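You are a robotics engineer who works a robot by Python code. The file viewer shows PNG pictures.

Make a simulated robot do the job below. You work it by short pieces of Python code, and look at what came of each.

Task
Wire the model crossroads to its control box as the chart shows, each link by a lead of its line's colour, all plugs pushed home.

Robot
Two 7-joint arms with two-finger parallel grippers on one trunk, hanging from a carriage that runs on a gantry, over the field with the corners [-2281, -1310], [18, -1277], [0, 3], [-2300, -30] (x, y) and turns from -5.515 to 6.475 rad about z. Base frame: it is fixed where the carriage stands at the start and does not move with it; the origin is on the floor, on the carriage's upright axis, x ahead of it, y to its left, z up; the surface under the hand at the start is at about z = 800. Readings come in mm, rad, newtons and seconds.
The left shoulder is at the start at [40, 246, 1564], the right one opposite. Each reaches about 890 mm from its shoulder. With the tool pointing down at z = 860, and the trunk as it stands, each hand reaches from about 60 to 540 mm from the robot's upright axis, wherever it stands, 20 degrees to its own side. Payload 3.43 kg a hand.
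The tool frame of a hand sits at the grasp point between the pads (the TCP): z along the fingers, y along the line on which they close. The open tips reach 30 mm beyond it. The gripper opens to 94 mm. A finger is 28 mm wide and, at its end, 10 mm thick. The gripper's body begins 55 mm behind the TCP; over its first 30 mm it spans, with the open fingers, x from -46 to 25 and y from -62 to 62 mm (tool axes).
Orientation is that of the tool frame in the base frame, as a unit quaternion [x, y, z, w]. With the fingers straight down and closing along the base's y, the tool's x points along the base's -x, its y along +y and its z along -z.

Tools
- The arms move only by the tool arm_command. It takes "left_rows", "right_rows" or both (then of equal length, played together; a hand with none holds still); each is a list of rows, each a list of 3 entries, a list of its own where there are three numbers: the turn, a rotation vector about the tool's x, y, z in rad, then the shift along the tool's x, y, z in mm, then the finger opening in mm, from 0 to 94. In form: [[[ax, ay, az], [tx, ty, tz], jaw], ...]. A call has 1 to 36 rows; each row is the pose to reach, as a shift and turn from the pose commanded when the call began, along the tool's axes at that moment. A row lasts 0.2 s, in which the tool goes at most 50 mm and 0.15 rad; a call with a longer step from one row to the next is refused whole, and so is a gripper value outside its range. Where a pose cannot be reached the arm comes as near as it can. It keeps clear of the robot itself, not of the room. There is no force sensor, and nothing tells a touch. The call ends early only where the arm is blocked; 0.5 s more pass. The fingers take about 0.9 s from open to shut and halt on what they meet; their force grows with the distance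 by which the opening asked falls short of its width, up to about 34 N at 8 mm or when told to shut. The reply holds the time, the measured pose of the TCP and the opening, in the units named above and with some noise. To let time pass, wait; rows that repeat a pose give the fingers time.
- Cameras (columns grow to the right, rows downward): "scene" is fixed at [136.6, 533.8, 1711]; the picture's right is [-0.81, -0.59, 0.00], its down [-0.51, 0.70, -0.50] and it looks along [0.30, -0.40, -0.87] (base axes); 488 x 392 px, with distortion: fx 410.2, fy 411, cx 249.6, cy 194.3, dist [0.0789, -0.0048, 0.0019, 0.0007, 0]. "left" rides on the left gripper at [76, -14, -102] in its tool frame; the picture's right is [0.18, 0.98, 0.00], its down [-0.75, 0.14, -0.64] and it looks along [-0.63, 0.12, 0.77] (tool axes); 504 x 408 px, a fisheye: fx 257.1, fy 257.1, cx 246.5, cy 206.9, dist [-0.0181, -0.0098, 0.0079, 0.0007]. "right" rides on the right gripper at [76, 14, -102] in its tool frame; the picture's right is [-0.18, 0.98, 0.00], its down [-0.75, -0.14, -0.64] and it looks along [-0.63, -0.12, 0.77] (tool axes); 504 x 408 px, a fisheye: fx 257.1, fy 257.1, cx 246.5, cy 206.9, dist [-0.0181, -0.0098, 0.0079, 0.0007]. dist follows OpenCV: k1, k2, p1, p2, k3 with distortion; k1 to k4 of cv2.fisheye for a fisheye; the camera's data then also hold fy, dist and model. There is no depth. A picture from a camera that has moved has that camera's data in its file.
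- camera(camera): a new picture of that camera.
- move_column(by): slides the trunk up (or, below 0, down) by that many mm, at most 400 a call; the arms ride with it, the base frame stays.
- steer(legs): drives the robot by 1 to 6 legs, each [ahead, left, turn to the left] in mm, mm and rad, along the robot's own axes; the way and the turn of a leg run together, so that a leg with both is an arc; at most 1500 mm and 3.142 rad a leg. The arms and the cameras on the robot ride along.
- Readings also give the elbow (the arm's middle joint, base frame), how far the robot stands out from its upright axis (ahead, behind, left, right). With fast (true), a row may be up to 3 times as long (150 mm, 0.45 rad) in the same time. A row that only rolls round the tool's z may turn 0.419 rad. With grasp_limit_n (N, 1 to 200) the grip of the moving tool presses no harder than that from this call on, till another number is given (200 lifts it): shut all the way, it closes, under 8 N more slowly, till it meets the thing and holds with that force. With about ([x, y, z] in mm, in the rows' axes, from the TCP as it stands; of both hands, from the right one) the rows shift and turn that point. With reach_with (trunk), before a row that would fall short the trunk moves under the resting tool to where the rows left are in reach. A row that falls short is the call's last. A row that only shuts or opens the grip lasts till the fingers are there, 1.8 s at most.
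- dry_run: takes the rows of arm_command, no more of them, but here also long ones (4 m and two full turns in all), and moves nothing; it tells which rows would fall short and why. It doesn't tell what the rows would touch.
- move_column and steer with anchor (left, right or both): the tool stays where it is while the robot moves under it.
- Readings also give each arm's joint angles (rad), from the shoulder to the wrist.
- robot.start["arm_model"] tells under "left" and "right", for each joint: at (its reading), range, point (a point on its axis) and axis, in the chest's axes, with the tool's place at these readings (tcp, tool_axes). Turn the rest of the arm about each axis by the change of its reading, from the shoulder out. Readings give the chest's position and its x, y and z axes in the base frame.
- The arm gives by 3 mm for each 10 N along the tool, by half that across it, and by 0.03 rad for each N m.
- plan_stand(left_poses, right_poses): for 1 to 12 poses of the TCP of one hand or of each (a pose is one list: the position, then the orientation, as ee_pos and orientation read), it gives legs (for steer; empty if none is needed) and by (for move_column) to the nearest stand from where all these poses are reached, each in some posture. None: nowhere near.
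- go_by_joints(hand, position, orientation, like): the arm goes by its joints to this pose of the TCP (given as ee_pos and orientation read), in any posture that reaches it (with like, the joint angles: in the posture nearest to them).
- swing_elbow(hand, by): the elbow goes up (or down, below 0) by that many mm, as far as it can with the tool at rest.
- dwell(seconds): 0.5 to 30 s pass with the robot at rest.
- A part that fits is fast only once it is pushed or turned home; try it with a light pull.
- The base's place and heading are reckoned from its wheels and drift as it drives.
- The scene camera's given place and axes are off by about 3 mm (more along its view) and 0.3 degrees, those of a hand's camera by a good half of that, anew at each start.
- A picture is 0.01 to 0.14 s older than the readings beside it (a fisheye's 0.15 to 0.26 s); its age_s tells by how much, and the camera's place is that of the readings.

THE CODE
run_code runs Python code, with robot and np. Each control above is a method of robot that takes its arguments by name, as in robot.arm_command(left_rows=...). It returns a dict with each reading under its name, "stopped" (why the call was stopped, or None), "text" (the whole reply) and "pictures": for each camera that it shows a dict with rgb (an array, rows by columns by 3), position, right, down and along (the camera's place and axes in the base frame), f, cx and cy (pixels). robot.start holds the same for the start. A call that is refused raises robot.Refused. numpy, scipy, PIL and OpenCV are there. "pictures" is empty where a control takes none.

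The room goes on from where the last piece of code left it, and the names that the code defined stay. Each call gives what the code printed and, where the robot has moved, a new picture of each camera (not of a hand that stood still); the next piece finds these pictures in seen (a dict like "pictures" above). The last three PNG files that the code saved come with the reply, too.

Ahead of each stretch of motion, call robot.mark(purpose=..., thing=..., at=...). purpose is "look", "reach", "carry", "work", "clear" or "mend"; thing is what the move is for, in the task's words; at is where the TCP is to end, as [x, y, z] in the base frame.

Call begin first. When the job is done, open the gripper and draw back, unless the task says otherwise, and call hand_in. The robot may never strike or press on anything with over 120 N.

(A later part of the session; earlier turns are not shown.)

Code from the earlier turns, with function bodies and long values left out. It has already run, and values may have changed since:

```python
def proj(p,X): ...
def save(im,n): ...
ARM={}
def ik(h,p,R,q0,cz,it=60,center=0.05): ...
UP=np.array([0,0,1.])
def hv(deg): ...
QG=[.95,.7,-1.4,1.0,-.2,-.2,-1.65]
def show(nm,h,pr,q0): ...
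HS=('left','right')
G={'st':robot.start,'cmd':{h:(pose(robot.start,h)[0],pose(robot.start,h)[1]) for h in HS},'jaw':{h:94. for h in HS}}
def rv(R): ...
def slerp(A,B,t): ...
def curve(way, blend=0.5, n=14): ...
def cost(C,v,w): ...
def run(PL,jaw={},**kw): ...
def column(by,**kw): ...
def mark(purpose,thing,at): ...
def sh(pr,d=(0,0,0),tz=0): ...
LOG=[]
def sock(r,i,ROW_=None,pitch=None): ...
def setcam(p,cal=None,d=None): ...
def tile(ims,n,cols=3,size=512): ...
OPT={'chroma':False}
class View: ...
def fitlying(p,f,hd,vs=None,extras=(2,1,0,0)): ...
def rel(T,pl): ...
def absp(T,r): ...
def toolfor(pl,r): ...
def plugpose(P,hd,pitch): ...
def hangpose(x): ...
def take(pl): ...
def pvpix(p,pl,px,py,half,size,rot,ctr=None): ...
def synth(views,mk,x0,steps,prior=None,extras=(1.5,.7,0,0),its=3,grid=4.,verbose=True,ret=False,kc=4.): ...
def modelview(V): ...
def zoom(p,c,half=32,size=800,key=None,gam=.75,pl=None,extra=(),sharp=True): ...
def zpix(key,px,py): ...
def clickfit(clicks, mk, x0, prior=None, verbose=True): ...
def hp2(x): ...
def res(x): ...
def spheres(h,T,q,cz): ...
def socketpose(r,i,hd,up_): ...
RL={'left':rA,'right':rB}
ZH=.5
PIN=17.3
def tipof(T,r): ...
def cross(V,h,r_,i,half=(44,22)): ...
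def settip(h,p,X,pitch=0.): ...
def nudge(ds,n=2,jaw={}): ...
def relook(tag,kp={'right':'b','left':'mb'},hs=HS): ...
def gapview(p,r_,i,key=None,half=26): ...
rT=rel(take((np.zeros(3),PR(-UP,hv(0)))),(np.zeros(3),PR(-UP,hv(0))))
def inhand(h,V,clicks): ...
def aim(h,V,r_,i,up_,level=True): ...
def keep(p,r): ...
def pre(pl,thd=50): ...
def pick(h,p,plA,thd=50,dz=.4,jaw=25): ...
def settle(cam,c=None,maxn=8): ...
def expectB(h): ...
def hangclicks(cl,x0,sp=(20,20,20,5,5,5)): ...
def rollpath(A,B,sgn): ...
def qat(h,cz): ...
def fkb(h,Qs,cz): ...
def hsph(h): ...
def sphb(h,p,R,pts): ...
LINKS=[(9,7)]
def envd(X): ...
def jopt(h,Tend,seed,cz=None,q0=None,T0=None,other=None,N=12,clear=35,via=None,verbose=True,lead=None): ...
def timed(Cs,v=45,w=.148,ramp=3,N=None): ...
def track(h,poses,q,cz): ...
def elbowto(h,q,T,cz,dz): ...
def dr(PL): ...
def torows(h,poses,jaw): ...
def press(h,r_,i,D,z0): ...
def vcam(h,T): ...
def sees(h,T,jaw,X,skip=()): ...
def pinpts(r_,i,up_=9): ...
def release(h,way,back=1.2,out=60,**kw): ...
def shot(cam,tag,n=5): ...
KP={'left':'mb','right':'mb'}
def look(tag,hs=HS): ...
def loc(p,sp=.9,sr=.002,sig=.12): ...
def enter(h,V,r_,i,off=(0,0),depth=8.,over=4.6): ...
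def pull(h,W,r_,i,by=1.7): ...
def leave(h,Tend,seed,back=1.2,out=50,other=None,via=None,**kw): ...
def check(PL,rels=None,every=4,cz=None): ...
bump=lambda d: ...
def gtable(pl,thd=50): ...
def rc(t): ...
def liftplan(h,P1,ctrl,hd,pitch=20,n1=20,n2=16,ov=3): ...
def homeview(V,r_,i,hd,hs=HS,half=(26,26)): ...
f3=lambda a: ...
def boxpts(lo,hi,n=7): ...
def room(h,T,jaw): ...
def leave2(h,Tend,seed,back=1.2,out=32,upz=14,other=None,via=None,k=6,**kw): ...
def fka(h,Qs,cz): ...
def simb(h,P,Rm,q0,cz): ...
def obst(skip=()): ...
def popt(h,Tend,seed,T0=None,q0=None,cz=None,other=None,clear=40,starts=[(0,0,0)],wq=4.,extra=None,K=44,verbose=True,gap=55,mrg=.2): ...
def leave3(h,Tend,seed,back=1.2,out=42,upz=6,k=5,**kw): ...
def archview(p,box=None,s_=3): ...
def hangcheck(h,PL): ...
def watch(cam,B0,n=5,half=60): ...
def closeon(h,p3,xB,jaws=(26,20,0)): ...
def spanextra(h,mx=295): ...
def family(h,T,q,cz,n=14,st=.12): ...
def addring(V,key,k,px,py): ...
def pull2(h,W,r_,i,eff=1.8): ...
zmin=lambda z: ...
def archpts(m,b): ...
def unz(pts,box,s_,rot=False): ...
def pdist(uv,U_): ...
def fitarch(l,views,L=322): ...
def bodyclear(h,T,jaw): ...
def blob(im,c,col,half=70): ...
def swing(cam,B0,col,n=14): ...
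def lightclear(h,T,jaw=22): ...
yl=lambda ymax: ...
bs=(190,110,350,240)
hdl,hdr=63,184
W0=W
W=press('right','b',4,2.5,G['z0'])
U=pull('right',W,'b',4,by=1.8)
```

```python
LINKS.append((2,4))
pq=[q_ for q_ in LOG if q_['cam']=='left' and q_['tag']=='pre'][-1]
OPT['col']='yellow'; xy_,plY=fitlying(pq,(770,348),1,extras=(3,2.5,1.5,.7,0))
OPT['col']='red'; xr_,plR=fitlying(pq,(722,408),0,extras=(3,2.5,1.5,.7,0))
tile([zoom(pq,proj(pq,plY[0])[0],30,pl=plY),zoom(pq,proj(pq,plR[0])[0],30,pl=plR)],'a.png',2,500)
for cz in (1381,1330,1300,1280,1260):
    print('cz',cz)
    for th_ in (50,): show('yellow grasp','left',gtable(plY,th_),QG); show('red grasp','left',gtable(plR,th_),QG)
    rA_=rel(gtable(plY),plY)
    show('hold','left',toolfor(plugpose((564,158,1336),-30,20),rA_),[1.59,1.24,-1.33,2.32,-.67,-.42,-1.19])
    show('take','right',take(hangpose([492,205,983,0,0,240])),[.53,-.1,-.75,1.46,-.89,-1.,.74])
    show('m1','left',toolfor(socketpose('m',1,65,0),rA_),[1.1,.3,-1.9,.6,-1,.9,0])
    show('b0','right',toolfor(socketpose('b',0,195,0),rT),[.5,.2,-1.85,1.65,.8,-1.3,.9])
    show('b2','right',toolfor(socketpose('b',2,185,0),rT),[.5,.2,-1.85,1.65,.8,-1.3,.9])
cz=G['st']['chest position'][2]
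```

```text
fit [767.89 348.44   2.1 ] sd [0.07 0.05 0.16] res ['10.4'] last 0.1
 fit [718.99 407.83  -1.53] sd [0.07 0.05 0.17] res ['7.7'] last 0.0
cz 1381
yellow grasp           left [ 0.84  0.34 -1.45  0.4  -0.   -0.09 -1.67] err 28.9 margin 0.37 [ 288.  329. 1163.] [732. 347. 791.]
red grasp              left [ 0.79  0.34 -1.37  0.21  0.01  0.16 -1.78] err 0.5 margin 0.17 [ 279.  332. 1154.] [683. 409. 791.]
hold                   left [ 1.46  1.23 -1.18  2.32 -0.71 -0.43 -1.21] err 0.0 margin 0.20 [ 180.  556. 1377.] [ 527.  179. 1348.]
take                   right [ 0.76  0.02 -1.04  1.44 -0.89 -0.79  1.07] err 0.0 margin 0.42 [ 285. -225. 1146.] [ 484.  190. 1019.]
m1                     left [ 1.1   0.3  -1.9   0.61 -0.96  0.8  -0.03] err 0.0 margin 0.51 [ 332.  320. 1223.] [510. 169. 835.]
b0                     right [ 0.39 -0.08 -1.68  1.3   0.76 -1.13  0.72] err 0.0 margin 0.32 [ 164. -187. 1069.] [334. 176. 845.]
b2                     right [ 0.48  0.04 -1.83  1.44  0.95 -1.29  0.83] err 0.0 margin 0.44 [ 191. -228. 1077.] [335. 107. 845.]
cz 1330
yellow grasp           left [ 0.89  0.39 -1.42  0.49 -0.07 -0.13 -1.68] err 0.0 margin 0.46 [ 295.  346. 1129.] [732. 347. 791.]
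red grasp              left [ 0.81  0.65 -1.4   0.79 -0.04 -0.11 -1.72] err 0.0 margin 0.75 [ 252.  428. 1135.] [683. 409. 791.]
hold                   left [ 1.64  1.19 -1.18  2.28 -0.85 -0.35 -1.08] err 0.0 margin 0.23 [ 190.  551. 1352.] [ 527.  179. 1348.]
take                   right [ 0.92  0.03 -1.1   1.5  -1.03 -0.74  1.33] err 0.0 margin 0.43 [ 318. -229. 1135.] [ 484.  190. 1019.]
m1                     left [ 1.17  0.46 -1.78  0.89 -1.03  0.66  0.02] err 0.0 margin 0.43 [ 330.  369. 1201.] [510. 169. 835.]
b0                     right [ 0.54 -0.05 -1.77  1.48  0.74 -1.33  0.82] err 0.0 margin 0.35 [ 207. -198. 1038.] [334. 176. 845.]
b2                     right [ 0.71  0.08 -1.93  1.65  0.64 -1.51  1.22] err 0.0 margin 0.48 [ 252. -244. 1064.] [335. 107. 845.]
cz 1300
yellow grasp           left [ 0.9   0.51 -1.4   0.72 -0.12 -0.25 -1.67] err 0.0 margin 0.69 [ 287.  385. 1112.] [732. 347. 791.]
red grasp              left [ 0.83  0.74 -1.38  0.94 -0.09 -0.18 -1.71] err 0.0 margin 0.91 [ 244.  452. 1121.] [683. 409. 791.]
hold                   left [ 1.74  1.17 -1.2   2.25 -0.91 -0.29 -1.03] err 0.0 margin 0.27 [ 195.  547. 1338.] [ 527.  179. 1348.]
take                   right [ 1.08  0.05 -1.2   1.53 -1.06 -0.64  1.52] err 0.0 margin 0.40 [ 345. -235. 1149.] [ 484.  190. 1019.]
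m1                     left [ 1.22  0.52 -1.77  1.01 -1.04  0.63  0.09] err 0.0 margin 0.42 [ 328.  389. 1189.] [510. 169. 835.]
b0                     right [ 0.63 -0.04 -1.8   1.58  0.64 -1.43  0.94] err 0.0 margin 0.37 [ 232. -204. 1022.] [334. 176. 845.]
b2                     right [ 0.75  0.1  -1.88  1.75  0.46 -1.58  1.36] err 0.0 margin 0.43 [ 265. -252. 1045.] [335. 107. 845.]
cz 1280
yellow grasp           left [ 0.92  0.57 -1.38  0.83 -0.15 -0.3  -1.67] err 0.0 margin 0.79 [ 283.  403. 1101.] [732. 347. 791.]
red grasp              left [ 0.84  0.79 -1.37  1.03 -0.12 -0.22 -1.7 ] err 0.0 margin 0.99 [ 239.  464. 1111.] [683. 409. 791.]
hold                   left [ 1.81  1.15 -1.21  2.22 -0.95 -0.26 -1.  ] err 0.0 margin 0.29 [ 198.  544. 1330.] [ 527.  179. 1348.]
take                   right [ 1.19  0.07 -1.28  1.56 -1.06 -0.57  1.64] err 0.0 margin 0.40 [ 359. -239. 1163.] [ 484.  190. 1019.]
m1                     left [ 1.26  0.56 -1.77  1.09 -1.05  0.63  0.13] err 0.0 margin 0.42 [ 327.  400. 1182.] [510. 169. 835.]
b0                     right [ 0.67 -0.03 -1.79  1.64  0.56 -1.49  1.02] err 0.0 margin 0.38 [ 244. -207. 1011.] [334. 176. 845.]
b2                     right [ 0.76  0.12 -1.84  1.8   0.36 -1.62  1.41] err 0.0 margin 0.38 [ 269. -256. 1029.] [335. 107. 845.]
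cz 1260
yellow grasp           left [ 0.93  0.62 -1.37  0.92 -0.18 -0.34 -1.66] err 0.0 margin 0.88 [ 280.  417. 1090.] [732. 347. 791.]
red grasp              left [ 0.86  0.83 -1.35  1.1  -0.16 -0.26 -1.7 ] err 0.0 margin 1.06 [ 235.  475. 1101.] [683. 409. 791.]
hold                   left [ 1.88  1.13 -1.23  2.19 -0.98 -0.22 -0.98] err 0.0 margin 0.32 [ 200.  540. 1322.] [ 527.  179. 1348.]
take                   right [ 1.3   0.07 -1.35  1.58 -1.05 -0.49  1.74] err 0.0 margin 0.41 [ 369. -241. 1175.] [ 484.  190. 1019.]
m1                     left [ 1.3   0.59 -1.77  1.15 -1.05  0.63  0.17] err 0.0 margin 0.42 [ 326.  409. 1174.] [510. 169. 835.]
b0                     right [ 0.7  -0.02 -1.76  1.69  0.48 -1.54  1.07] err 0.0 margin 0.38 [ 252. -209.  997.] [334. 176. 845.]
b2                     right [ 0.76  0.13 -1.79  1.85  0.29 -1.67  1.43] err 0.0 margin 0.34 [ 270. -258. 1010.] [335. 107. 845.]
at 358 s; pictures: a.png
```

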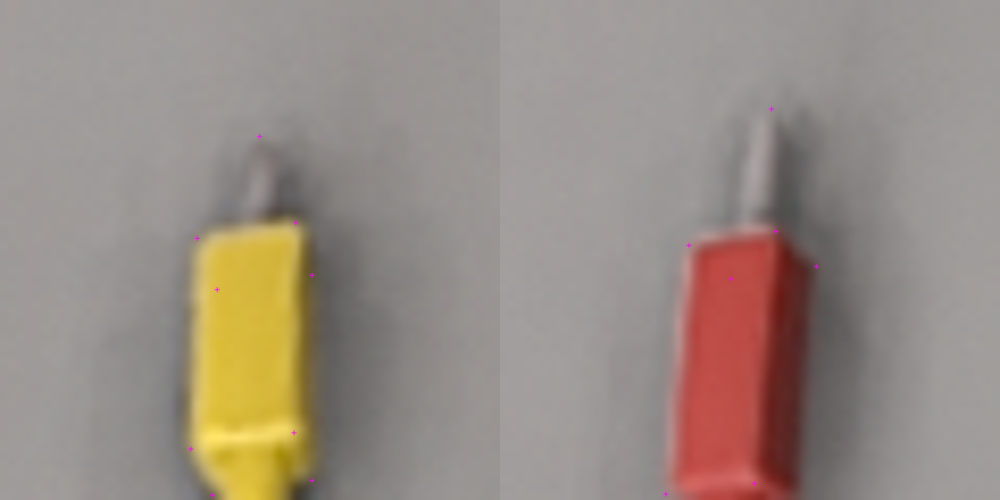

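```python
DZ=66
Tp=sh(pre(plY,50),(0,0,DZ)); seed=show('pre','left',Tp,QG)
Bh=np.array([494,208,985.]); Ts=sh(take(hangpose([*Bh,0,0,238])),(0,0,DZ),-65); qs=show('standoff','right',Ts,[.53,-.1,-.75,1.46,-.89,-1.,.74])
c=G['cmd']['right']; cr0=sh(c,(0,0,-1.5)); cr1=sh(cr0,(0,0,6),-45)
Cr=curve([cr0,cr1,(np.array([300,80,1040.]),slerp(cr1[1],Ts[1],.4)),Ts],.4)
c0,Cl=leave3('left',Tp,seed,other=Cr,starts=[(0,0,0),(0,60,60)],clear=45,back=1.3,out=45)
cr0,Cr=leave3('right',Ts,[.6,-.1,-.8,1.6,-1.05,-.95,1.0],other=Cl,starts=[(-40,0,60),(-70,-40,60)],clear=50,back=1.5,out=45,wq=1.5,gap=70)
PL=timed({'left':Cl,'right':Cr}); PL={'left':[c0,c0]+PL['left'],'right':[cr0,cr0]+PL['right']}
check(PL,every=3); print(dr(PL))
print([lightclear('left',T,22) for T in PL['left'][2:12:2]]); print([bodyclear('right',T,22)['fingers'] for T in PL['right']])
for h in HS: print(h,[x[0].round(2) for x in track(h,[PL[h][-1]],track(h,PL[h],G['st'][h+'_joint angles'],cz)[-1][0],cz)])
```

```text
pre                    left [ 0.88  0.68 -1.36  1.04 -0.14 -0.4  -1.66] err 0.0 margin 1.01 [ 261.  436. 1205.] [705. 346. 901.]
standoff               right [ 1.32  0.17 -1.4   1.74 -1.06 -0.52  1.87] err 0.0 margin 0.40 [ 370. -273. 1301.] [ 463.  158. 1137.]
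start (0, 0, 0) cost 6.5 rows 18 short 0 other 146 margin 0.44 mid [555. 289. 908.] q [ 1.01  0.69 -1.63  1.05 -0.11 -0.38 -1.46]
start (0, 60, 60) cost 6.5 rows 18 short 0 other 145 margin 0.44 mid [549. 288. 912.] q [ 1.02  0.69 -1.63  1.05 -0.11 -0.38 -1.46]
start (-40, 0, 60) cost 15.2 rows 11 short 0 other 129 margin -0.12 mid [ 324.  105. 1012.] q [ 0.18 -0.52 -0.39  1.8  -0.53 -1.6  -0.09]
start (-70, -40, 60) cost 15.2 rows 11 short 1 other 129 margin -0.12 mid [ 322.  112. 1021.] q [ 0.18 -0.52 -0.4   1.81 -0.52 -1.6  -0.09]
0  | [511. 137. 837.] [ 1.1  0.2 -2.   0.4 -1.   1.  -0.1] | [338.  36. 845.] [ 0.8  0.2 -2.   1.7  0.1 -1.4  1.9]
3  | [520. 155. 862.] [ 1.1  0.2 -2.   0.5 -1.   1.  -0.1] | [327.  35. 861.] [ 0.8  0.2 -2.   1.8  0.1 -1.5  1.9]
6  | [537. 205. 902.] [ 1.1  0.6 -1.5  0.9 -1.   0.7 -0.3] | [286.  55. 920.] [ 0.8  0.2 -1.9  2.   0.  -1.6  1.7]
9  | [541. 248. 912.] [ 0.9  0.9 -1.4  1.2 -0.7  0.5 -0.4] | [289.  86. 974.] [ 0.7  0.2 -1.7  2.  -0.  -1.7  1.5]
12  | [546. 283. 911.] [ 0.8  1.  -1.4  1.4 -0.4  0.3 -0.7] | [ 333.  109. 1020.] [ 0.6  0.2 -1.5  2.  -0.1 -1.7  1.1]
15  | [571. 310. 912.] [ 0.8  1.  -1.4  1.4 -0.2  0.1 -1. ] | [ 382.  134. 1059.] [ 0.6  0.1 -1.3  1.9 -0.2 -1.7  0.8]
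18  | [619. 330. 907.] [ 0.9  0.9 -1.5  1.4 -0.1 -0.2 -1.2] | [ 423.  149. 1095.] [ 0.4 -0.1 -0.9  1.9 -0.3 -1.5  0.4]
21  | [687. 343. 902.] [ 1.   0.8 -1.5  1.1 -0.1 -0.3 -1.5] | [ 455.  157. 1129.] [ 0.2 -0.4 -0.5  1.8 -0.5 -1.6  0. ]
23  | [705. 346. 901.] [ 1.   0.7 -1.6  1.  -0.1 -0.4 -1.5] | [ 463.  158. 1137.] [ 0.2 -0.4 -0.4  1.8 -0.4 -1.6 -0.2]
left err 0 margin 0.38 clear [-16 -16 -11   9  30  41  52  60  65  69  73  79  87  95 104 107 103  99  96  94  92  92  91  89]
right err 88 margin 0.00 clear [-19 -19 -16  -8   6  20  36  49  56  55  55  56  54  55  58  62  72  81  93 104 117 116  84  83]
rows 24 gap 136
right hand would fall short: row 20, 21, 22, 23, 24 (row 20: the arm would meet the robot's body; short by 4.0 mm and 0.017 rad; another posture of the arm reaches the last pose; with reach_with the robot looks for a place from which the rows are in reach)
[[41, 69, 141], [90, 117, 188], [141, 168, 240], [182, 210, 281], [208, 236, 306]]
[9, 9, 9, 11, 15, 25, 38, 48, 56, 56, 56, 57, 57, 60, 66, 71, 83, 96, 107, 119, 132, 144, 152, 154]
left [array([ 0.98,  0.69, -1.57,  1.05, -0.12, -0.38, -1.51])]
right [array([ 0.17, -0.4 , -0.44,  1.82, -0.36, -1.6 , -0.22])]
at 358 s; pictures: scene
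```

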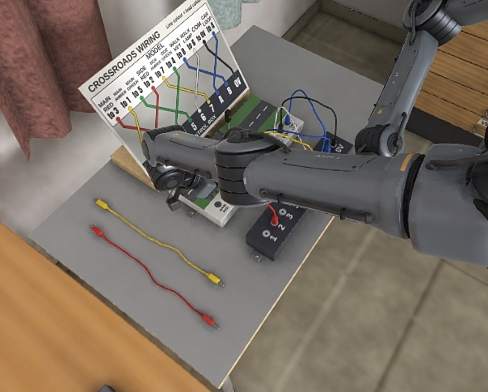

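```python
family('right',Ts,qs,cz,n=8)
for sd,wq in (([1.3,.17,-1.4,1.74,-1.06,-.52,1.87],1.5),([.95,0,-1.05,1.75,-1.2,-.85,1.45],3)):
    cr0,Cr=leave3('right',Ts,sd,other=Cl,starts=[(-40,0,60),(-70,-60,60),(0,-60,100)],clear=50,back=1.5,out=45,wq=wq,gap=70)
    PL=timed({'left':Cl,'right':Cr}); PL={'left':[c0,c0]+PL['left'],'right':[cr0,cr0]+PL['right']}
    check({'right':PL['right']},every=3); print(dr(PL))
```

```text
[ 0.86 -0.02 -0.85  1.67 -1.44 -0.89  1.57] margin 0.03 [ 311. -218. 1176.]
[ 0.97  0.05 -0.98  1.69 -1.35 -0.79  1.64] margin 0.12 [ 330. -238. 1202.]
[ 1.08  0.11 -1.12  1.71 -1.26 -0.69  1.72] margin 0.21 [ 346. -255. 1232.]
[ 1.2   0.15 -1.25  1.73 -1.16 -0.6   1.79] margin 0.31 [ 360. -266. 1265.]
[ 1.32  0.17 -1.4   1.74 -1.06 -0.52  1.87] margin 0.40 [ 370. -273. 1301.]
[ 1.44  0.18 -1.54  1.76 -0.96 -0.45  1.95] margin 0.51 [ 376. -275. 1338.]
[ 1.57  0.17 -1.67  1.77 -0.85 -0.38  2.03] margin 0.57 [ 379. -273. 1376.]
[ 1.69  0.14 -1.81  1.79 -0.74 -0.33  2.11] margin 0.55 [ 378. -265. 1413.]
[ 1.81  0.1  -1.94  1.8  -0.63 -0.28  2.2 ] margin 0.51 [ 373. -253. 1450.]
[ 1.92  0.05 -2.07  1.81 -0.51 -0.23  2.29] margin 0.45 [ 364. -235. 1484.]
[ 2.03 -0.02 -2.19  1.82 -0.38 -0.2   2.39] margin 0.37 [ 351. -214. 1515.]
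[ 2.13 -0.1  -2.31  1.82 -0.25 -0.18  2.48] margin 0.26 [ 334. -188. 1541.]
[ 2.23 -0.2  -2.42  1.82 -0.11 -0.16  2.58] margin 0.15 [ 314. -159. 1562.]
start (-40, 0, 60) cost 18.8 rows 11 short 0 other 129 margin -0.12 mid [ 331.  105. 1025.] q [ 0.18 -0.52 -0.4   1.81 -0.52 -1.6  -0.1 ]
start (-70, -60, 60) cost 18.8 rows 11 short 1 other 129 margin -0.11 mid [ 320.   98. 1015.] q [ 0.17 -0.51 -0.41  1.81 -0.46 -1.59 -0.14]
start (0, -60, 100) cost 18.9 rows 11 short 1 other 129 margin -0.11 mid [ 327.  124. 1033.] q [ 0.18 -0.51 -0.4   1.81 -0.49 -1.6  -0.12]
0  | [338.  36. 845.] [ 0.8  0.2 -2.   1.7  0.1 -1.4  1.9]
3  | [326.  35. 861.] [ 0.8  0.2 -2.   1.8  0.1 -1.5  1.9]
6  | [286.  55. 919.] [ 0.8  0.2 -1.9  2.   0.  -1.6  1.7]
9  | [287.  82. 975.] [ 0.7  0.2 -1.7  2.  -0.  -1.8  1.4]
12  | [ 328.  102. 1024.] [ 0.6  0.2 -1.5  2.  -0.1 -1.7  1.1]
15  | [ 376.  126. 1064.] [ 0.5  0.1 -1.3  2.  -0.2 -1.7  0.8]
18  | [ 420.  144. 1098.] [ 0.3 -0.1 -0.9  1.9 -0.3 -1.6  0.4]
21  | [ 455.  156. 1129.] [ 0.2 -0.4 -0.5  1.8 -0.4 -1.6 -0. ]
23  | [ 463.  158. 1137.] [ 0.2 -0.4 -0.4  1.8 -0.4 -1.6 -0.2]
right err 83 margin 0.00 clear [-19 -19 -16  -8   6  20  36  49  57  57  54  53  51  53  56  60  69  81  91 103 116 118  88  86]
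rows 24 gap 15
right hand would fall short: row 20, 21, 22, 23, 24 (row 20: the arm would meet the robot's body; short by 4.0 mm and 0.017 rad; another posture of the arm reaches the last pose; with reach_with the robot looks for a place from which the rows are in reach)
start (-40, 0, 60) cost 30.0 rows 11 short 0 other 111 margin -0.21 mid [ 366.  144. 1043.] q [ 0.27 -0.62 -0.19  1.71 -1.26 -1.63  0.47]
start (-70, -60, 60) cost 30.0 rows 11 short 1 other 121 margin -0.21 mid [ 342.  112. 1023.] q [ 0.26 -0.61 -0.19  1.71 -1.24 -1.63  0.46]
start (0, -60, 100) cost 30.1 rows 12 short 0 other 107 margin -0.21 mid [ 363.  161. 1044.] q [ 0.27 -0.62 -0.19  1.71 -1.25 -1.63  0.47]
0  | [338.  36. 845.] [ 0.8  0.2 -2.   1.7  0.1 -1.4  1.9]
3  | [326.  35. 862.] [ 0.8  0.2 -2.   1.8  0.1 -1.5  1.9]
6  | [288.  53. 921.] [ 0.8  0.3 -2.   2.   0.  -1.6  1.8]
9  | [291.  88. 974.] [ 0.8  0.2 -1.8  2.  -0.  -1.6  1.6]
12  | [ 341.  112. 1022.] [ 0.7  0.2 -1.6  2.  -0.1 -1.5  1.3]
15  | [ 404.  142. 1046.] [ 0.7  0.2 -1.4  1.9 -0.2 -1.4  1.1]
18  | [ 449.  163. 1078.] [ 0.6  0.  -1.   1.8 -0.6 -1.3  0.9]
21  | [ 461.  160. 1125.] [ 0.3 -0.4 -0.4  1.7 -1.2 -1.5  0.6]
23  | [ 463.  158. 1137.] [ 0.2 -0.4 -0.3  1.8 -0.9 -1.6  0.1]
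right err 186 margin 0.00 clear [-19 -19 -16  -8   6  19  35  47  53  52  52  56  59  56  52  53  61  77  92 108 120 105  50  56]
rows 24 gap 3
every row is in reach
at 358 s; pictures: scene
```

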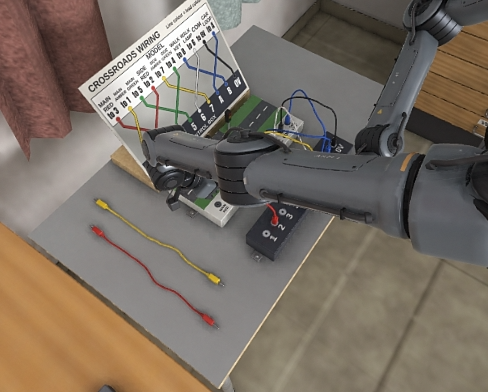

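```python
lo,hi=ARM['right']['rg'].T; print(lo,hi)
for B_ in ([494,208,985],[520,220,985],[520,235,950],[545,215,960],[545,200,985],[560,180,985]):
  for hd in (210,225,240):
    T1=sh(take(hangpose([*B_,0,0,hd])),(0,0,DZ),-65); T2=sh(T1,tz=68)
    C=curve([cr0,cr1,(np.array([330,90,1020.]),slerp(cr1[1],T1[1],.4)),T1],.4)
    o=track('right',C[::2]+[T1],G['st']['right_joint angles'],cz); o2=track('right',curve([T1,T2])[::6]+[T2],o[-1][0],cz)
    print(B_,hd,o[-1][0].round(2),'m %.2f e %.0f'%(min(x[2] for x in o),max(x[1] for x in o)),o[-1][3].round(),'|',o2[-1][0].round(2),'m %.2f'%o2[-1][2])
```

```text
[-1.15 -0.4  -2.57  0.03 -1.47 -2.01 -3.  ] [2.97 2.57 2.57 2.51 1.47 2.01 3.  ]
[494, 208, 985] 210 [ 0.49 -0.16 -0.94  1.81 -0.21 -1.6   0.7 ] m 0.24 e 0 [ 212. -166. 1098.] | [ 0.55 -0.16 -0.97  1.6  -0.19 -1.41  0.72] m 0.24
[494, 208, 985] 225 [ 0.29 -0.31 -0.64  1.83 -0.46 -1.55  0.35] m 0.09 e 0 [ 154. -126. 1083.] | [ 0.39 -0.25 -0.72  1.61 -0.39 -1.35  0.4 ] m 0.15
[494, 208, 985] 240 [ 0.16 -0.4  -0.36  1.82 -0.5  -1.63 -0.19] m 0.00 e 127 [ 119. -104. 1081.] | [ 0.24 -0.4  -0.44  1.6  -0.34 -1.41 -0.23] m 0.00
[520, 220, 985] 210 [ 0.53 -0.21 -0.9   1.71 -0.24 -1.56  0.7 ] m 0.19 e 0 [ 222. -153. 1108.] | [ 0.59 -0.21 -0.94  1.48 -0.21 -1.36  0.72] m 0.19
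[520, 220, 985] 225 [ 0.36 -0.34 -0.6   1.73 -0.5  -1.51  0.38] m 0.07 e 0 [ 175. -118. 1095.] | [ 0.47 -0.28 -0.69  1.49 -0.41 -1.3   0.42] m 0.12
[520, 220, 985] 240 [ 0.27 -0.4  -0.27  1.69 -0.68 -1.6  -0.04] m 0.00 e 151 [ 152. -106. 1091.] | [ 0.4  -0.4  -0.41  1.44 -0.63 -1.33  0.1 ] m 0.00
[520, 235, 950] 210 [ 0.56 -0.18 -0.97  1.63 -0.26 -1.47  0.8 ] m 0.22 e 0 [ 229. -160. 1110.] | [ 0.63 -0.2  -1.02  1.38 -0.22 -1.27  0.81] m 0.20
[520, 235, 950] 225 [ 0.41 -0.26 -0.68  1.64 -0.54 -1.4   0.53] m 0.14 e 0 [ 189. -139. 1094.] | [ 0.52 -0.24 -0.79  1.39 -0.42 -1.19  0.54] m 0.16
[520, 235, 950] 240 [ 0.36 -0.4  -0.34  1.55 -0.95 -1.41  0.35] m 0.00 e 37 [ 177. -104. 1103.] | [ 0.5  -0.32 -0.56  1.32 -0.72 -1.15  0.36] m 0.08
[545, 215, 960] 210 [ 0.54 -0.18 -0.87  1.63 -0.29 -1.47  0.72] m 0.22 e 0 [ 227. -161. 1109.] | [ 0.62 -0.2  -0.92  1.38 -0.24 -1.27  0.73] m 0.20
[545, 215, 960] 225 [ 0.41 -0.3  -0.57  1.63 -0.57 -1.42  0.44] m 0.10 e 0 [ 190. -130. 1098.] | [ 0.52 -0.26 -0.68  1.38 -0.45 -1.2   0.46] m 0.14
[545, 215, 960] 240 [ 0.41 -0.4  -0.21  1.52 -1.04 -1.45  0.32] m 0.00 e 79 [ 192. -108. 1109.] | [ 0.55 -0.32 -0.47  1.28 -0.81 -1.15  0.38] m 0.08
[545, 200, 985] 210 [ 0.52 -0.2  -0.81  1.7  -0.27 -1.53  0.63] m 0.20 e 0 [ 220. -156. 1106.] | [ 0.59 -0.2  -0.86  1.47 -0.23 -1.34  0.66] m 0.20
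[545, 200, 985] 225 [ 0.37 -0.36 -0.5   1.7  -0.54 -1.5   0.32] m 0.04 e 0 [ 178. -114. 1099.] | [ 0.47 -0.29 -0.6   1.47 -0.44 -1.29  0.36] m 0.11
[545, 200, 985] 240 [ 0.32 -0.4  -0.16  1.67 -0.68 -1.62 -0.13] m 0.00 e 174 [ 166. -109. 1095.] | [ 0.43 -0.4  -0.31  1.4  -0.67 -1.33  0.06] m 0.00
[560, 180, 985] 210 [ 0.49 -0.2  -0.74  1.71 -0.29 -1.53  0.58] m 0.20 e 0 [ 216. -159. 1102.] | [ 0.57 -0.19 -0.79  1.48 -0.25 -1.33  0.6 ] m 0.21
[560, 180, 985] 225 [ 0.36 -0.37 -0.42  1.7  -0.56 -1.51  0.26] m 0.03 e 0 [ 177. -110. 1100.] | [ 0.47 -0.3  -0.52  1.47 -0.46 -1.3   0.3 ] m 0.10
[560, 180, 985] 240 [ 0.33 -0.4  -0.1   1.68 -0.6  -1.64 -0.26] m 0.00 e 185 [ 171. -111. 1097.] | [ 0.42 -0.4  -0.22  1.41 -0.59 -1.37 -0.11] m 0.00
at 358 s; pictures: none, as the robot has not moved
```

```python
sv=(G['cmd']['left'],RL['left']); czn=cz-DZ
for plX,P1 in ((plY,(585,340,1150)),(plR,(540,390,1150))):
  for B_ in ([520,235,960],[510,240,985]):
    G['cmd']['left']=gtable(plX); RL['left']=rel(gtable(plX),plX)
    A_=np.array(B_)+85*hv(-60)+UP*351
    PLx=liftplan('left',P1,[(610,290,A_[2]),A_],-60,n1=19,n2=17)
    q0=ik('left',*gtable(plX),[1.0,.5,-1.55,.7,-.1,-.3,-1.5],czn,it=30,center=0)[0]
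    o=track('left',PLx['left'],q0,czn); print(B_,o[-1][0].round(2),'m %.2f e %.0f'%(min(x[2] for x in o),max(x[1] for x in o)),o[-1][3].round(), 'turn',max(np.linalg.norm(rv(a_[1].T@b_[1])) for a_,b_ in zip(PLx['left'],PLx['left'][1:])))
    Tm=toolfor(socketpose('m',1,65,PIN+9),RL['left']); C=curve([PLx['left'][-1],(np.array([545,230,1050.]),slerp(PLx['left'][-1][1],Tm[1],.65)),Tm])
    o=track('left',C[::2]+[Tm],o[-1][0],czn); print('   down',o[-1][0].round(2),'m %.2f e %.0f'%(min(x[2] for x in o),max(x[1] for x in o)),'rows',cost(C,45,.148)[-1].round())
G['cmd']['left'],RL['left']=sv
```

```text
max step 44.13356279360187
[520, 235, 960] [ 1.51  1.24 -1.17  1.97 -0.66  0.36 -1.57] m 0.27 e 0 [ 177.  558. 1318.] turn 0.10442224094119158
   down [ 1.13  0.52 -1.5   0.96 -1.26  0.47 -0.05] m 0.21 e 0 rows 21.0
max step 44.13356279360187
[510, 240, 985] [ 1.55  1.25 -1.13  1.98 -0.71  0.38 -1.54] m 0.27 e 0 [ 173.  559. 1325.] turn 0.10442224094119158
   down [ 1.13  0.52 -1.49  0.96 -1.26  0.47 -0.05] m 0.20 e 0 rows 21.0
max step 43.890173834647456
[520, 235, 960] [ 1.43  1.23 -1.06  1.97 -0.7   0.35 -1.59] m 0.21 e 0 [ 181.  556. 1309.] turn 0.10442224094119162
   down [ 1.1   0.51 -1.42  0.94 -1.31  0.42 -0.09] m 0.16 e 0 rows 21.0
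max step 43.890173834647456
[510, 240, 985] [ 1.46  1.24 -1.01  1.98 -0.76  0.37 -1.55] m 0.21 e 0 [ 177.  558. 1315.] turn 0.10442224094119162
   down [ 1.09  0.51 -1.4   0.93 -1.32  0.41 -0.1 ] m 0.15 e 0 rows 21.0
at 358 s; pictures: none, as the robot has not moved
```

```python
Bh=np.array([515,235,965.]); Ts=sh(take(hangpose([*Bh,0,0,210])),(0,0,DZ),-65)
cr0,Cr=leave3('right',Ts,[.62,-.1,-1.05,1.7,-.3,-1.48,.9],other=Cl,starts=[(-40,0,60),(-70,-40,60)],clear=50,back=1.5,out=45,wq=2,gap=70)
PL=timed({'left':Cl,'right':Cr}); PL={'left':[c0,c0]+PL['left'],'right':[cr0,cr0]+PL['right']}
check(PL,every=3); print(dr(PL)); print([bodyclear('right',T,22)['fingers'] for T in PL['right']]); print(bodyclear('right',sh(Ts,(0,0,-DZ)),44),bodyclear('right',take(hangpose([*Bh,0,0,210])),44))
```

```text
start (-40, 0, 60) cost 1.4 rows 9 short 0 other 83 margin 0.20 mid [ 328.  153. 1017.] q [ 0.55 -0.2  -0.95  1.66 -0.29 -1.51  0.81]
start (-70, -40, 60) cost 1.4 rows 9 short 0 other 83 margin 0.20 mid [ 337.  136. 1025.] q [ 0.55 -0.2  -0.95  1.66 -0.26 -1.51  0.78]
0  | [511. 137. 837.] [ 1.1  0.2 -2.   0.4 -1.   1.  -0.1] | [338.  36. 845.] [ 0.8  0.2 -2.   1.7  0.1 -1.4  1.9]
3  | [520. 155. 862.] [ 1.1  0.2 -2.   0.5 -1.   1.  -0.1] | [329.  35. 859.] [ 0.8  0.2 -2.   1.8  0.1 -1.4  1.9]
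6  | [537. 205. 902.] [ 1.1  0.6 -1.5  0.9 -1.   0.7 -0.3] | [293.  56. 907.] [ 0.8  0.2 -2.   1.9  0.1 -1.6  1.8]
9  | [541. 248. 912.] [ 0.9  0.9 -1.4  1.2 -0.7  0.5 -0.4] | [279.  97. 951.] [ 0.7  0.2 -1.8  2.   0.  -1.6  1.6]
12  | [546. 283. 911.] [ 0.8  1.  -1.4  1.4 -0.4  0.3 -0.7] | [306. 136. 994.] [ 0.6  0.1 -1.6  1.9 -0.  -1.6  1.4]
15  | [571. 310. 912.] [ 0.8  1.  -1.4  1.4 -0.2  0.1 -1. ] | [ 349.  166. 1036.] [ 0.6  0.1 -1.4  1.9 -0.1 -1.6  1.2]
18  | [619. 330. 907.] [ 0.9  0.9 -1.5  1.4 -0.1 -0.2 -1.2] | [ 399.  187. 1073.] [ 0.6 -0.  -1.2  1.8 -0.2 -1.6  1.1]
21  | [687. 343. 902.] [ 1.   0.8 -1.5  1.1 -0.1 -0.3 -1.5] | [ 451.  203. 1109.] [ 0.6 -0.2 -1.   1.7 -0.3 -1.5  0.9]
23  | [705. 346. 901.] [ 1.   0.7 -1.6  1.  -0.1 -0.4 -1.5] | [ 464.  206. 1117.] [ 0.6 -0.2 -0.9  1.7 -0.3 -1.5  0.8]
left err 0 margin 0.38 clear [-16 -16 -11   9  30  41  52  60  65  69  73  79  87  95 104 107 103  99  96  94  92  92  91  89]
right err 0 margin 0.20 clear [-19 -19 -17 -11   1  16  28  43  52  57  60  60  59  54  52  54  59  68  81  96 112 128 138 140]
rows 24 gap 83
every row is in reach
[9, 9, 9, 10, 13, 23, 28, 43, 55, 66, 71, 76, 78, 77, 77, 78, 82, 90, 101, 115, 131, 147, 157, 159]
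{'fingers': 99, 'body': 110, 'rear': 122, 'cam': 118} {'fingers': 90, 'body': 85, 'rear': 88, 'cam': 64}
at 358 s; pictures: scene
```

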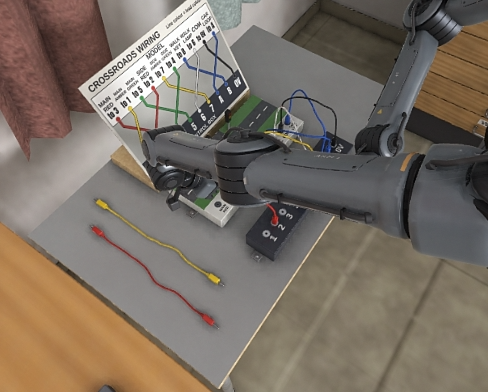

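```python
n=len(PL['left'])
mark('reach','yellow lead for MAIN AMBER to 1',Tp[0]-UP*DZ)
r=run(PL,{'left':[21]*6+[24]*(n-6),'right':[21]*7+list(np.linspace(24,44,n-7))})
assert not r['stopped']
column(-DZ)
p=setcam(shot('left','pre')); OPT['col']='yellow'
x,plA=fitlying(p,xy_[:2],xy_[2],extras=(2.5,1.5,.7,0,0)); print(x)
save(zoom(p,proj(p,plA[0]-8*plA[1][:,0])[0],45,800,key='p',pl=plA),'a.png')
s=setcam(shot('scene','now')); pr_=setcam(shot('right','now')); save(archview(s,bs,7),'b.png')
```

```text
t=363.7 stopped=None cz=1380
 left p=[704.9 345.3 900.8] dp=[-0.   -0.84 -0.26] dr=[-0.24 -0.21  0.06] w=23.8 q=[ 0.96  0.69 -1.52  1.04 -0.12 -0.38 -1.54] el=[ 272.  437. 1219.]
 right p=[ 462.2  206.9 1116.8] dp=[-2.02  1.22 -0.01] dr=[-0.34 -0.19  0.21] w=46.8 q=[ 0.56 -0.2  -0.96  1.66 -0.27 -1.51  0.79] el=[ 230. -155. 1111.]
t=365.1 stopped=None cz=1316
 left p=[705.  345.3 835.8] dp=[ 0.1  -0.84  0.74] dr=[-0.3  -0.21 -0.09] w=23.8 q=[ 0.96  0.68 -1.53  1.03 -0.12 -0.38 -1.53] el=[ 274.  437. 1155.]
 right p=[ 461.7  205.7 1050.8] dp=[-2.52  0.02 -0.01] dr=[-0.45 -0.22  0.17] w=44.1 q=[ 0.56 -0.19 -0.96  1.65 -0.31 -1.51  0.83] el=[ 228. -157. 1050.]
 fit [770.77 346.17   1.87] sd [0.05 0.04 0.15] res ['6.8'] last 0.1
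[770.77 346.17   1.87]
at 365 s; pictures: scene, right, left, a.png, b.png
```

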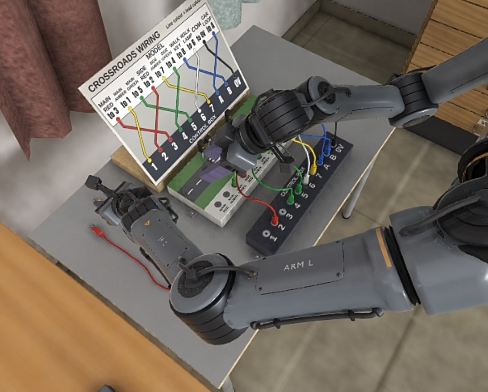

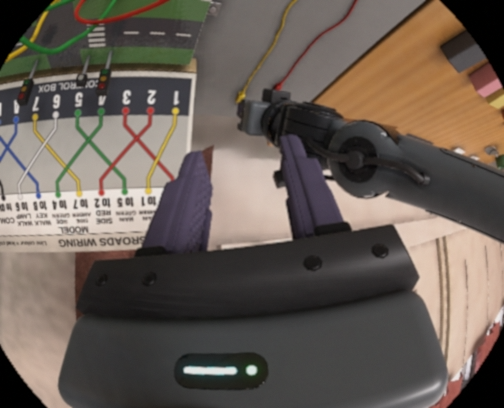

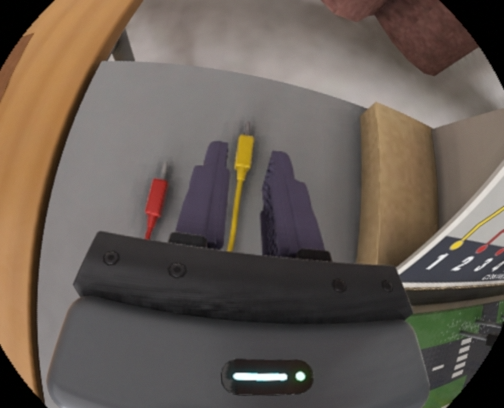

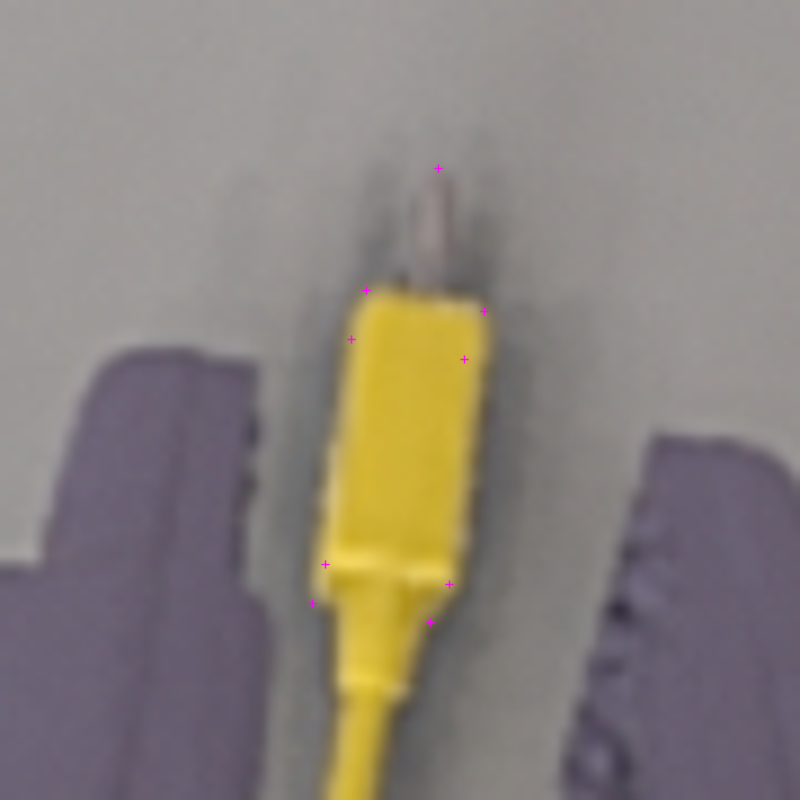

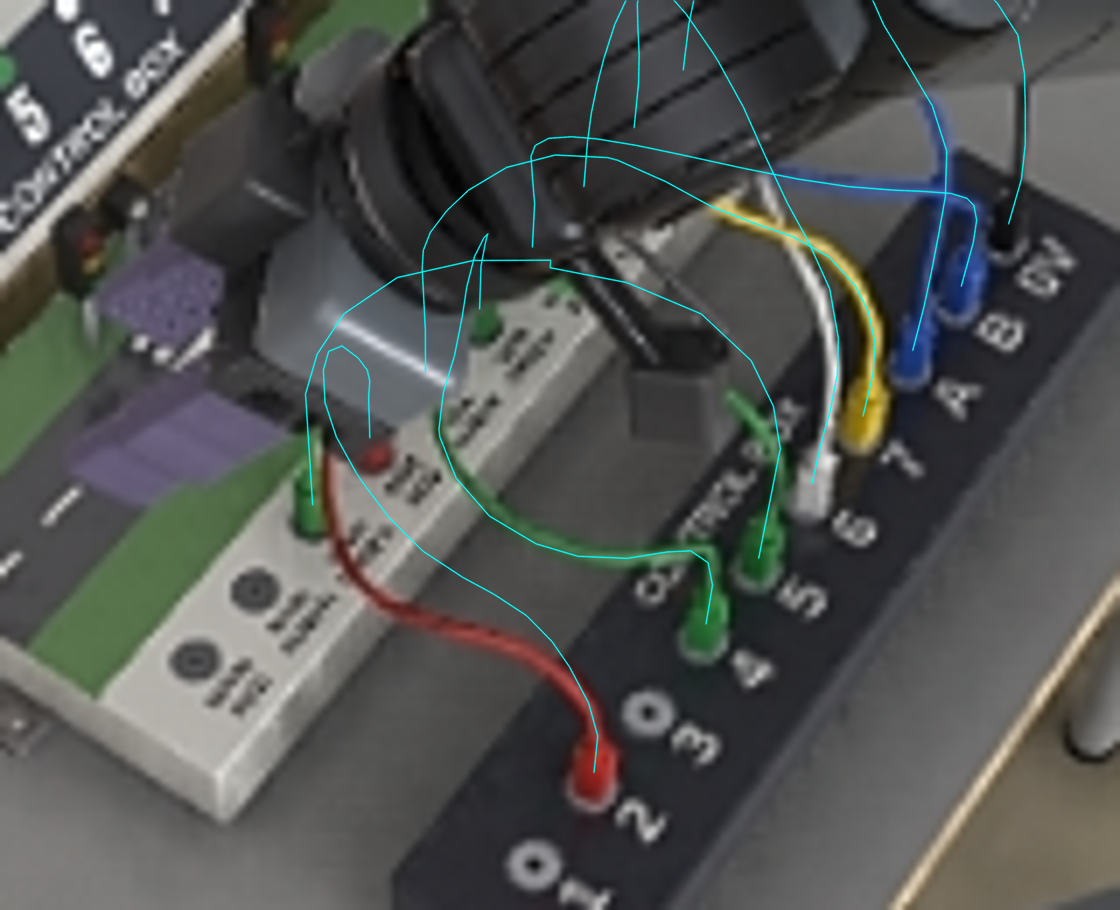

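```python
a=plA[1][:,0]; g=gtable((plA[0]-.8*a,plA[1]))
cz=G['st']['chest position'][2]; print(dr({'left':[g]}))
mark('reach','yellow lead for MAIN AMBER to 1',g[0])
q=pick('left',p,(plA[0]-.8*a,plA[1]),thd=50,dz=.2,jaw=24)
pl=absp(q['T'],RL['left']); save(zoom(q,proj(q,pl[0]-4*pl[1][:,0])[0],50,800,key='g',pl=pl),'a.png')
bl=(20,0,220,100); save(archview(pr_,bl,7),'b.png')
```

```text
every row is in reach
t=367.4 stopped=None cz=1316
 left p=[733.1 345.9 790.4] dp=[-0.67  0.94 -0.36] dr=[-0.    0.2   0.03] w=10.6 q=[ 0.94  0.45 -1.54  0.6  -0.08 -0.18 -1.56] el=[ 297.  362. 1128.]
 right p=[ 462.5  207.3 1051.1] dp=[-1.72  1.62  0.29] dr=[-0.34 -0.19  0.21] w=44.1 q=[ 0.56 -0.19 -0.96  1.65 -0.31 -1.51  0.83] el=[ 228. -157. 1050.]
[732.98 345.67 790.21] [ 4.52  0.   44.08]
at 367 s; pictures: scene, left, a.png, b.png
```

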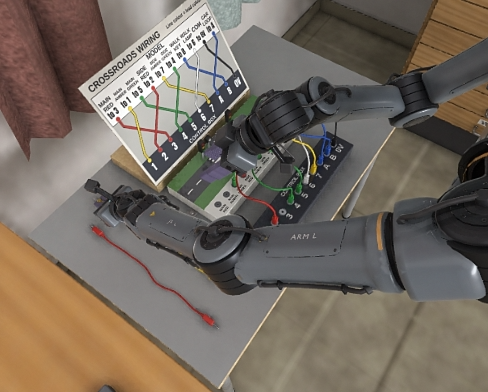

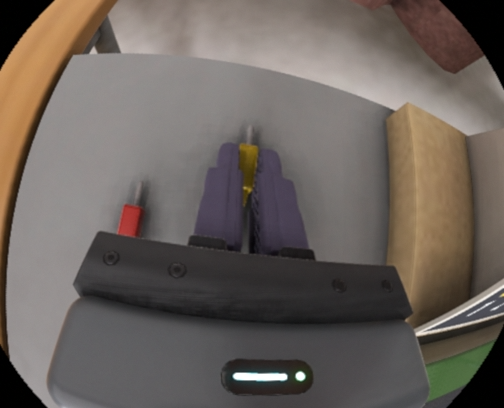

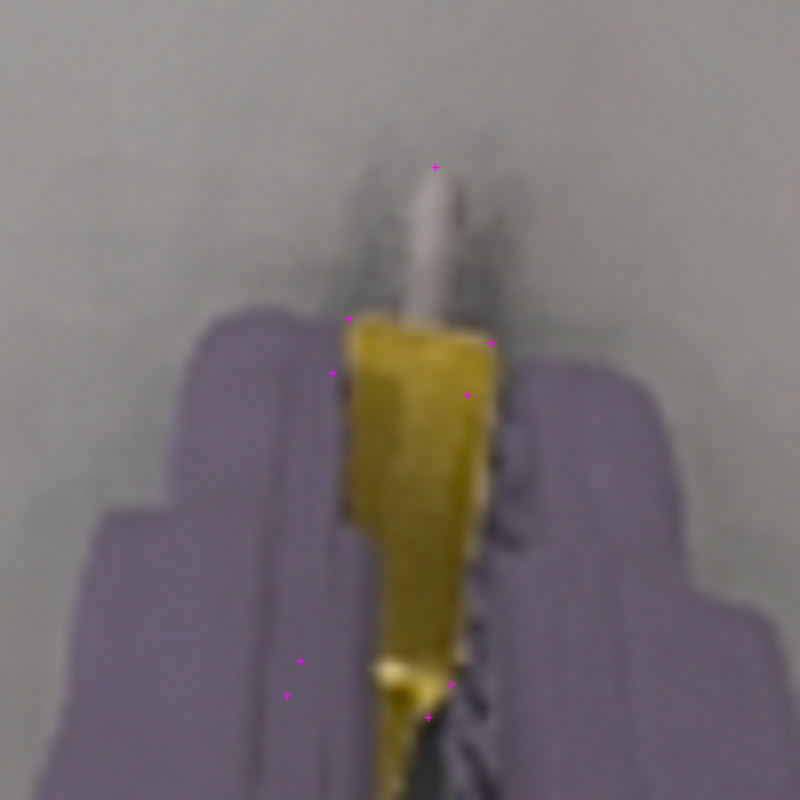

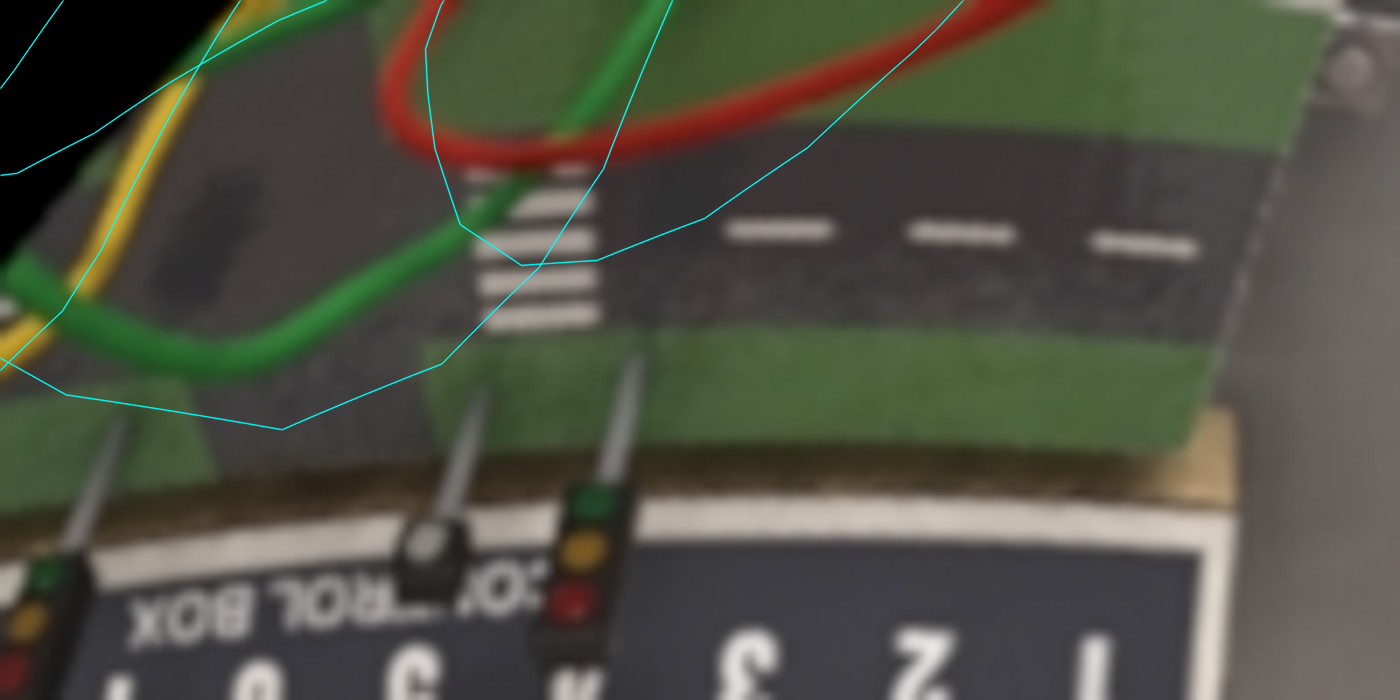

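```python
RL['left']=(RL['left'][0]+RL['left'][1][:,0]*.3,RL['left'][1])
ptsS=[(365,380),(340,390),(330,450),(330,500),(345,560),(380,600),(440,625),(500,645),(550,672),(585,712),(595,745)]
ptsR=[(440,5),(405,55),(398,100),(430,140),(500,156),(600,145),(720,118),(830,80),(940,35),(1020,5)]
fitarch((3,1),[(s,unz(ptsS,bs,7)),(pr_,unz(ptsR,bl,7))])
A_=Bh-[4,8,0]*np.array(0)+85*hv(-60)+UP*351
PL=liftplan('left',(585,340,1150),[(612,290,A_[2]),A_],-60,n1=19,n2=17)
hangcheck('left',PL); check(PL,every=4); print(dr(PL))
for T in PL['left'][:9:2]: room('left',T,11)
```

```text
cost 47.8 len 309
[[500, 74, 835], [495, 77, 863], [488, 87, 887], [478, 104, 908], [465, 124, 922], [458, 150, 919], [450, 162, 897], [434, 156, 876], [409, 154, 881], [381, 152, 887], [359, 147, 876], [351, 144, 849]]
max step 44.22984620292172
[([501, 353, 770], 198, 9), ([502, 353, 791], 198, 30), ([506, 351, 841], 197, 81), ([513, 343, 909], 192, 149), ([520, 325, 945], 181, 183), ([523, 296, 948], 157, 170), ([520, 264, 948], 129, 157), ([516, 242, 948], 110, 151), ([515, 235, 948], 104, 150)]
0  | [734. 345. 792.] [ 0.9  0.4 -1.5  0.6 -0.1 -0.2 -1.6]
4  | [720. 345. 834.] [ 1.   0.6 -1.5  0.9 -0.1 -0.3 -1.6]
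8  | [643. 346. 957.] [ 1.   1.1 -1.5  1.6 -0.  -0.5 -1.6]
12  | [ 561.  346. 1093.] [ 1.1  1.4 -1.5  2.1  0.  -0.6 -1.7]
16  | [ 542.  347. 1158.] [ 1.2  1.5 -1.4  2.2 -0.1 -0.6 -1.5]
20  | [ 549.  336. 1255.] [ 1.3  1.5 -1.2  2.2 -0.5 -0.3 -1.4]
24  | [ 555.  286. 1327.] [ 1.5  1.4 -1.1  2.1 -0.7  0.1 -1.4]
28  | [ 541.  217. 1327.] [ 1.5  1.3 -1.1  2.  -0.7  0.3 -1.6]
32  | [ 536.  199. 1327.] [ 1.5  1.2 -1.1  2.  -0.7  0.4 -1.6]
left err 0 margin 0.27 clear [ -1   2  10  23  42  67  93 101 116 137 165 192 216 235 248 256 260 265 272 285 302 320 334 341 344 347 349 353 356 353 351 350 350]
rows 33 gap 54
every row is in reach
fingers: chart 88 foot 94 model 115 table 3.9 | body: chart 47 foot 53 model 66 table 32.7 | rear: chart 58 foot 66 model 74 table 52.0 | cam: chart 105 foot 142 model 164 table 128.2
fingers: chart 88 foot 95 model 117 table 15.2 | body: chart 48 foot 53 model 68 table 43.8 | rear: chart 60 foot 70 model 77 table 63.1 | cam: chart 106 foot 150 model 170 table 139.4
fingers: chart 89 foot 98 model 124 table 47.0 | body: chart 55 foot 67 model 76 table 73.7 | rear: chart 77 foot 91 model 91 table 92.4 | cam: chart 113 foot 173 model 186 table 170.3
fingers: chart 93 foot 120 model 138 table 101.5 | body: chart 96 foot 114 model 109 table 123.1 | rear: chart 125 foot 142 model 127 table 140.5 | cam: chart 146 foot 216 model 222 table 222.0
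fingers: chart 120 foot 168 model 176 table 172.2 | body: chart 169 foot 189 model 165 table 186.3 | rear: chart 200 foot 217 model 182 table 201.7 | cam: chart 213 foot 283 model 280 table 288.0
at 367 s; pictures: scene
```

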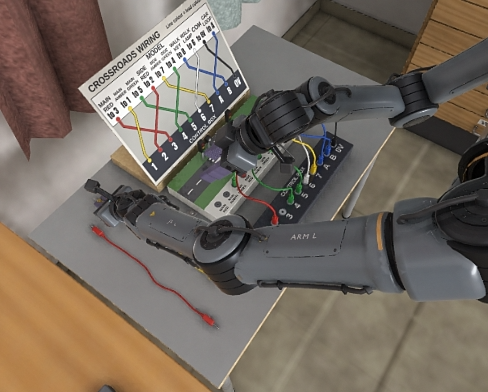

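```python
mark('carry','yellow lead for MAIN AMBER to 1',PL['left'][-1][0])
run(PL)
B0,hd0=expectB('left'); print(B0,hd0)
U_=swing('right',B0,'yellow',n=16)
V=relook('hang',KP,('right',)); p=V['right']
c=blob(p['rgb'],proj(p,B0)[0],'yellow'); print(c,proj(p,B0))
save(p['rgb'],'b.png')
if np.isfinite(c).all(): save(zoom(p,c,45,800,key='h'),'a.png')
```

```text
t=374.2 stopped=None cz=1317
 left p=[ 535.9  194.  1326.4] dp=[ 0.07 -4.78 -0.45] dr=[ 0.27  0.   -0.02] w=10.6 q=[ 1.45  1.24 -1.07  1.99 -0.7   0.34 -1.58] el=[ 178.  557. 1315.]
 right p=[ 462.5  207.2 1051.1] dp=[-1.72  1.52  0.29] dr=[-0.45 -0.22  0.17] w=44.1 q=[ 0.56 -0.2  -0.96  1.65 -0.31 -1.51  0.83] el=[ 229. -154. 1046.]
[515. 235. 965.] -59.999999999999986
[[274.2, 136.1], [270.9, 135.3], [267.9, 134.6], [264.7, 133.9], [261.4, 132.5], [258.0, 131.5], [255.4, 130.4], [252.8, 129.7], [250.8, 129.1], [249.5, 128.9], [248.0, 128.5], [248.0, 128.4], [248.0, 128.5], [248.0, 128.4], [248.0, 128.5], [248.0, 128.4]]
  loc right no rings
[247.99 128.46] [[240.92 109.68]]
at 378 s; pictures: scene, left, b.png, a.png
```

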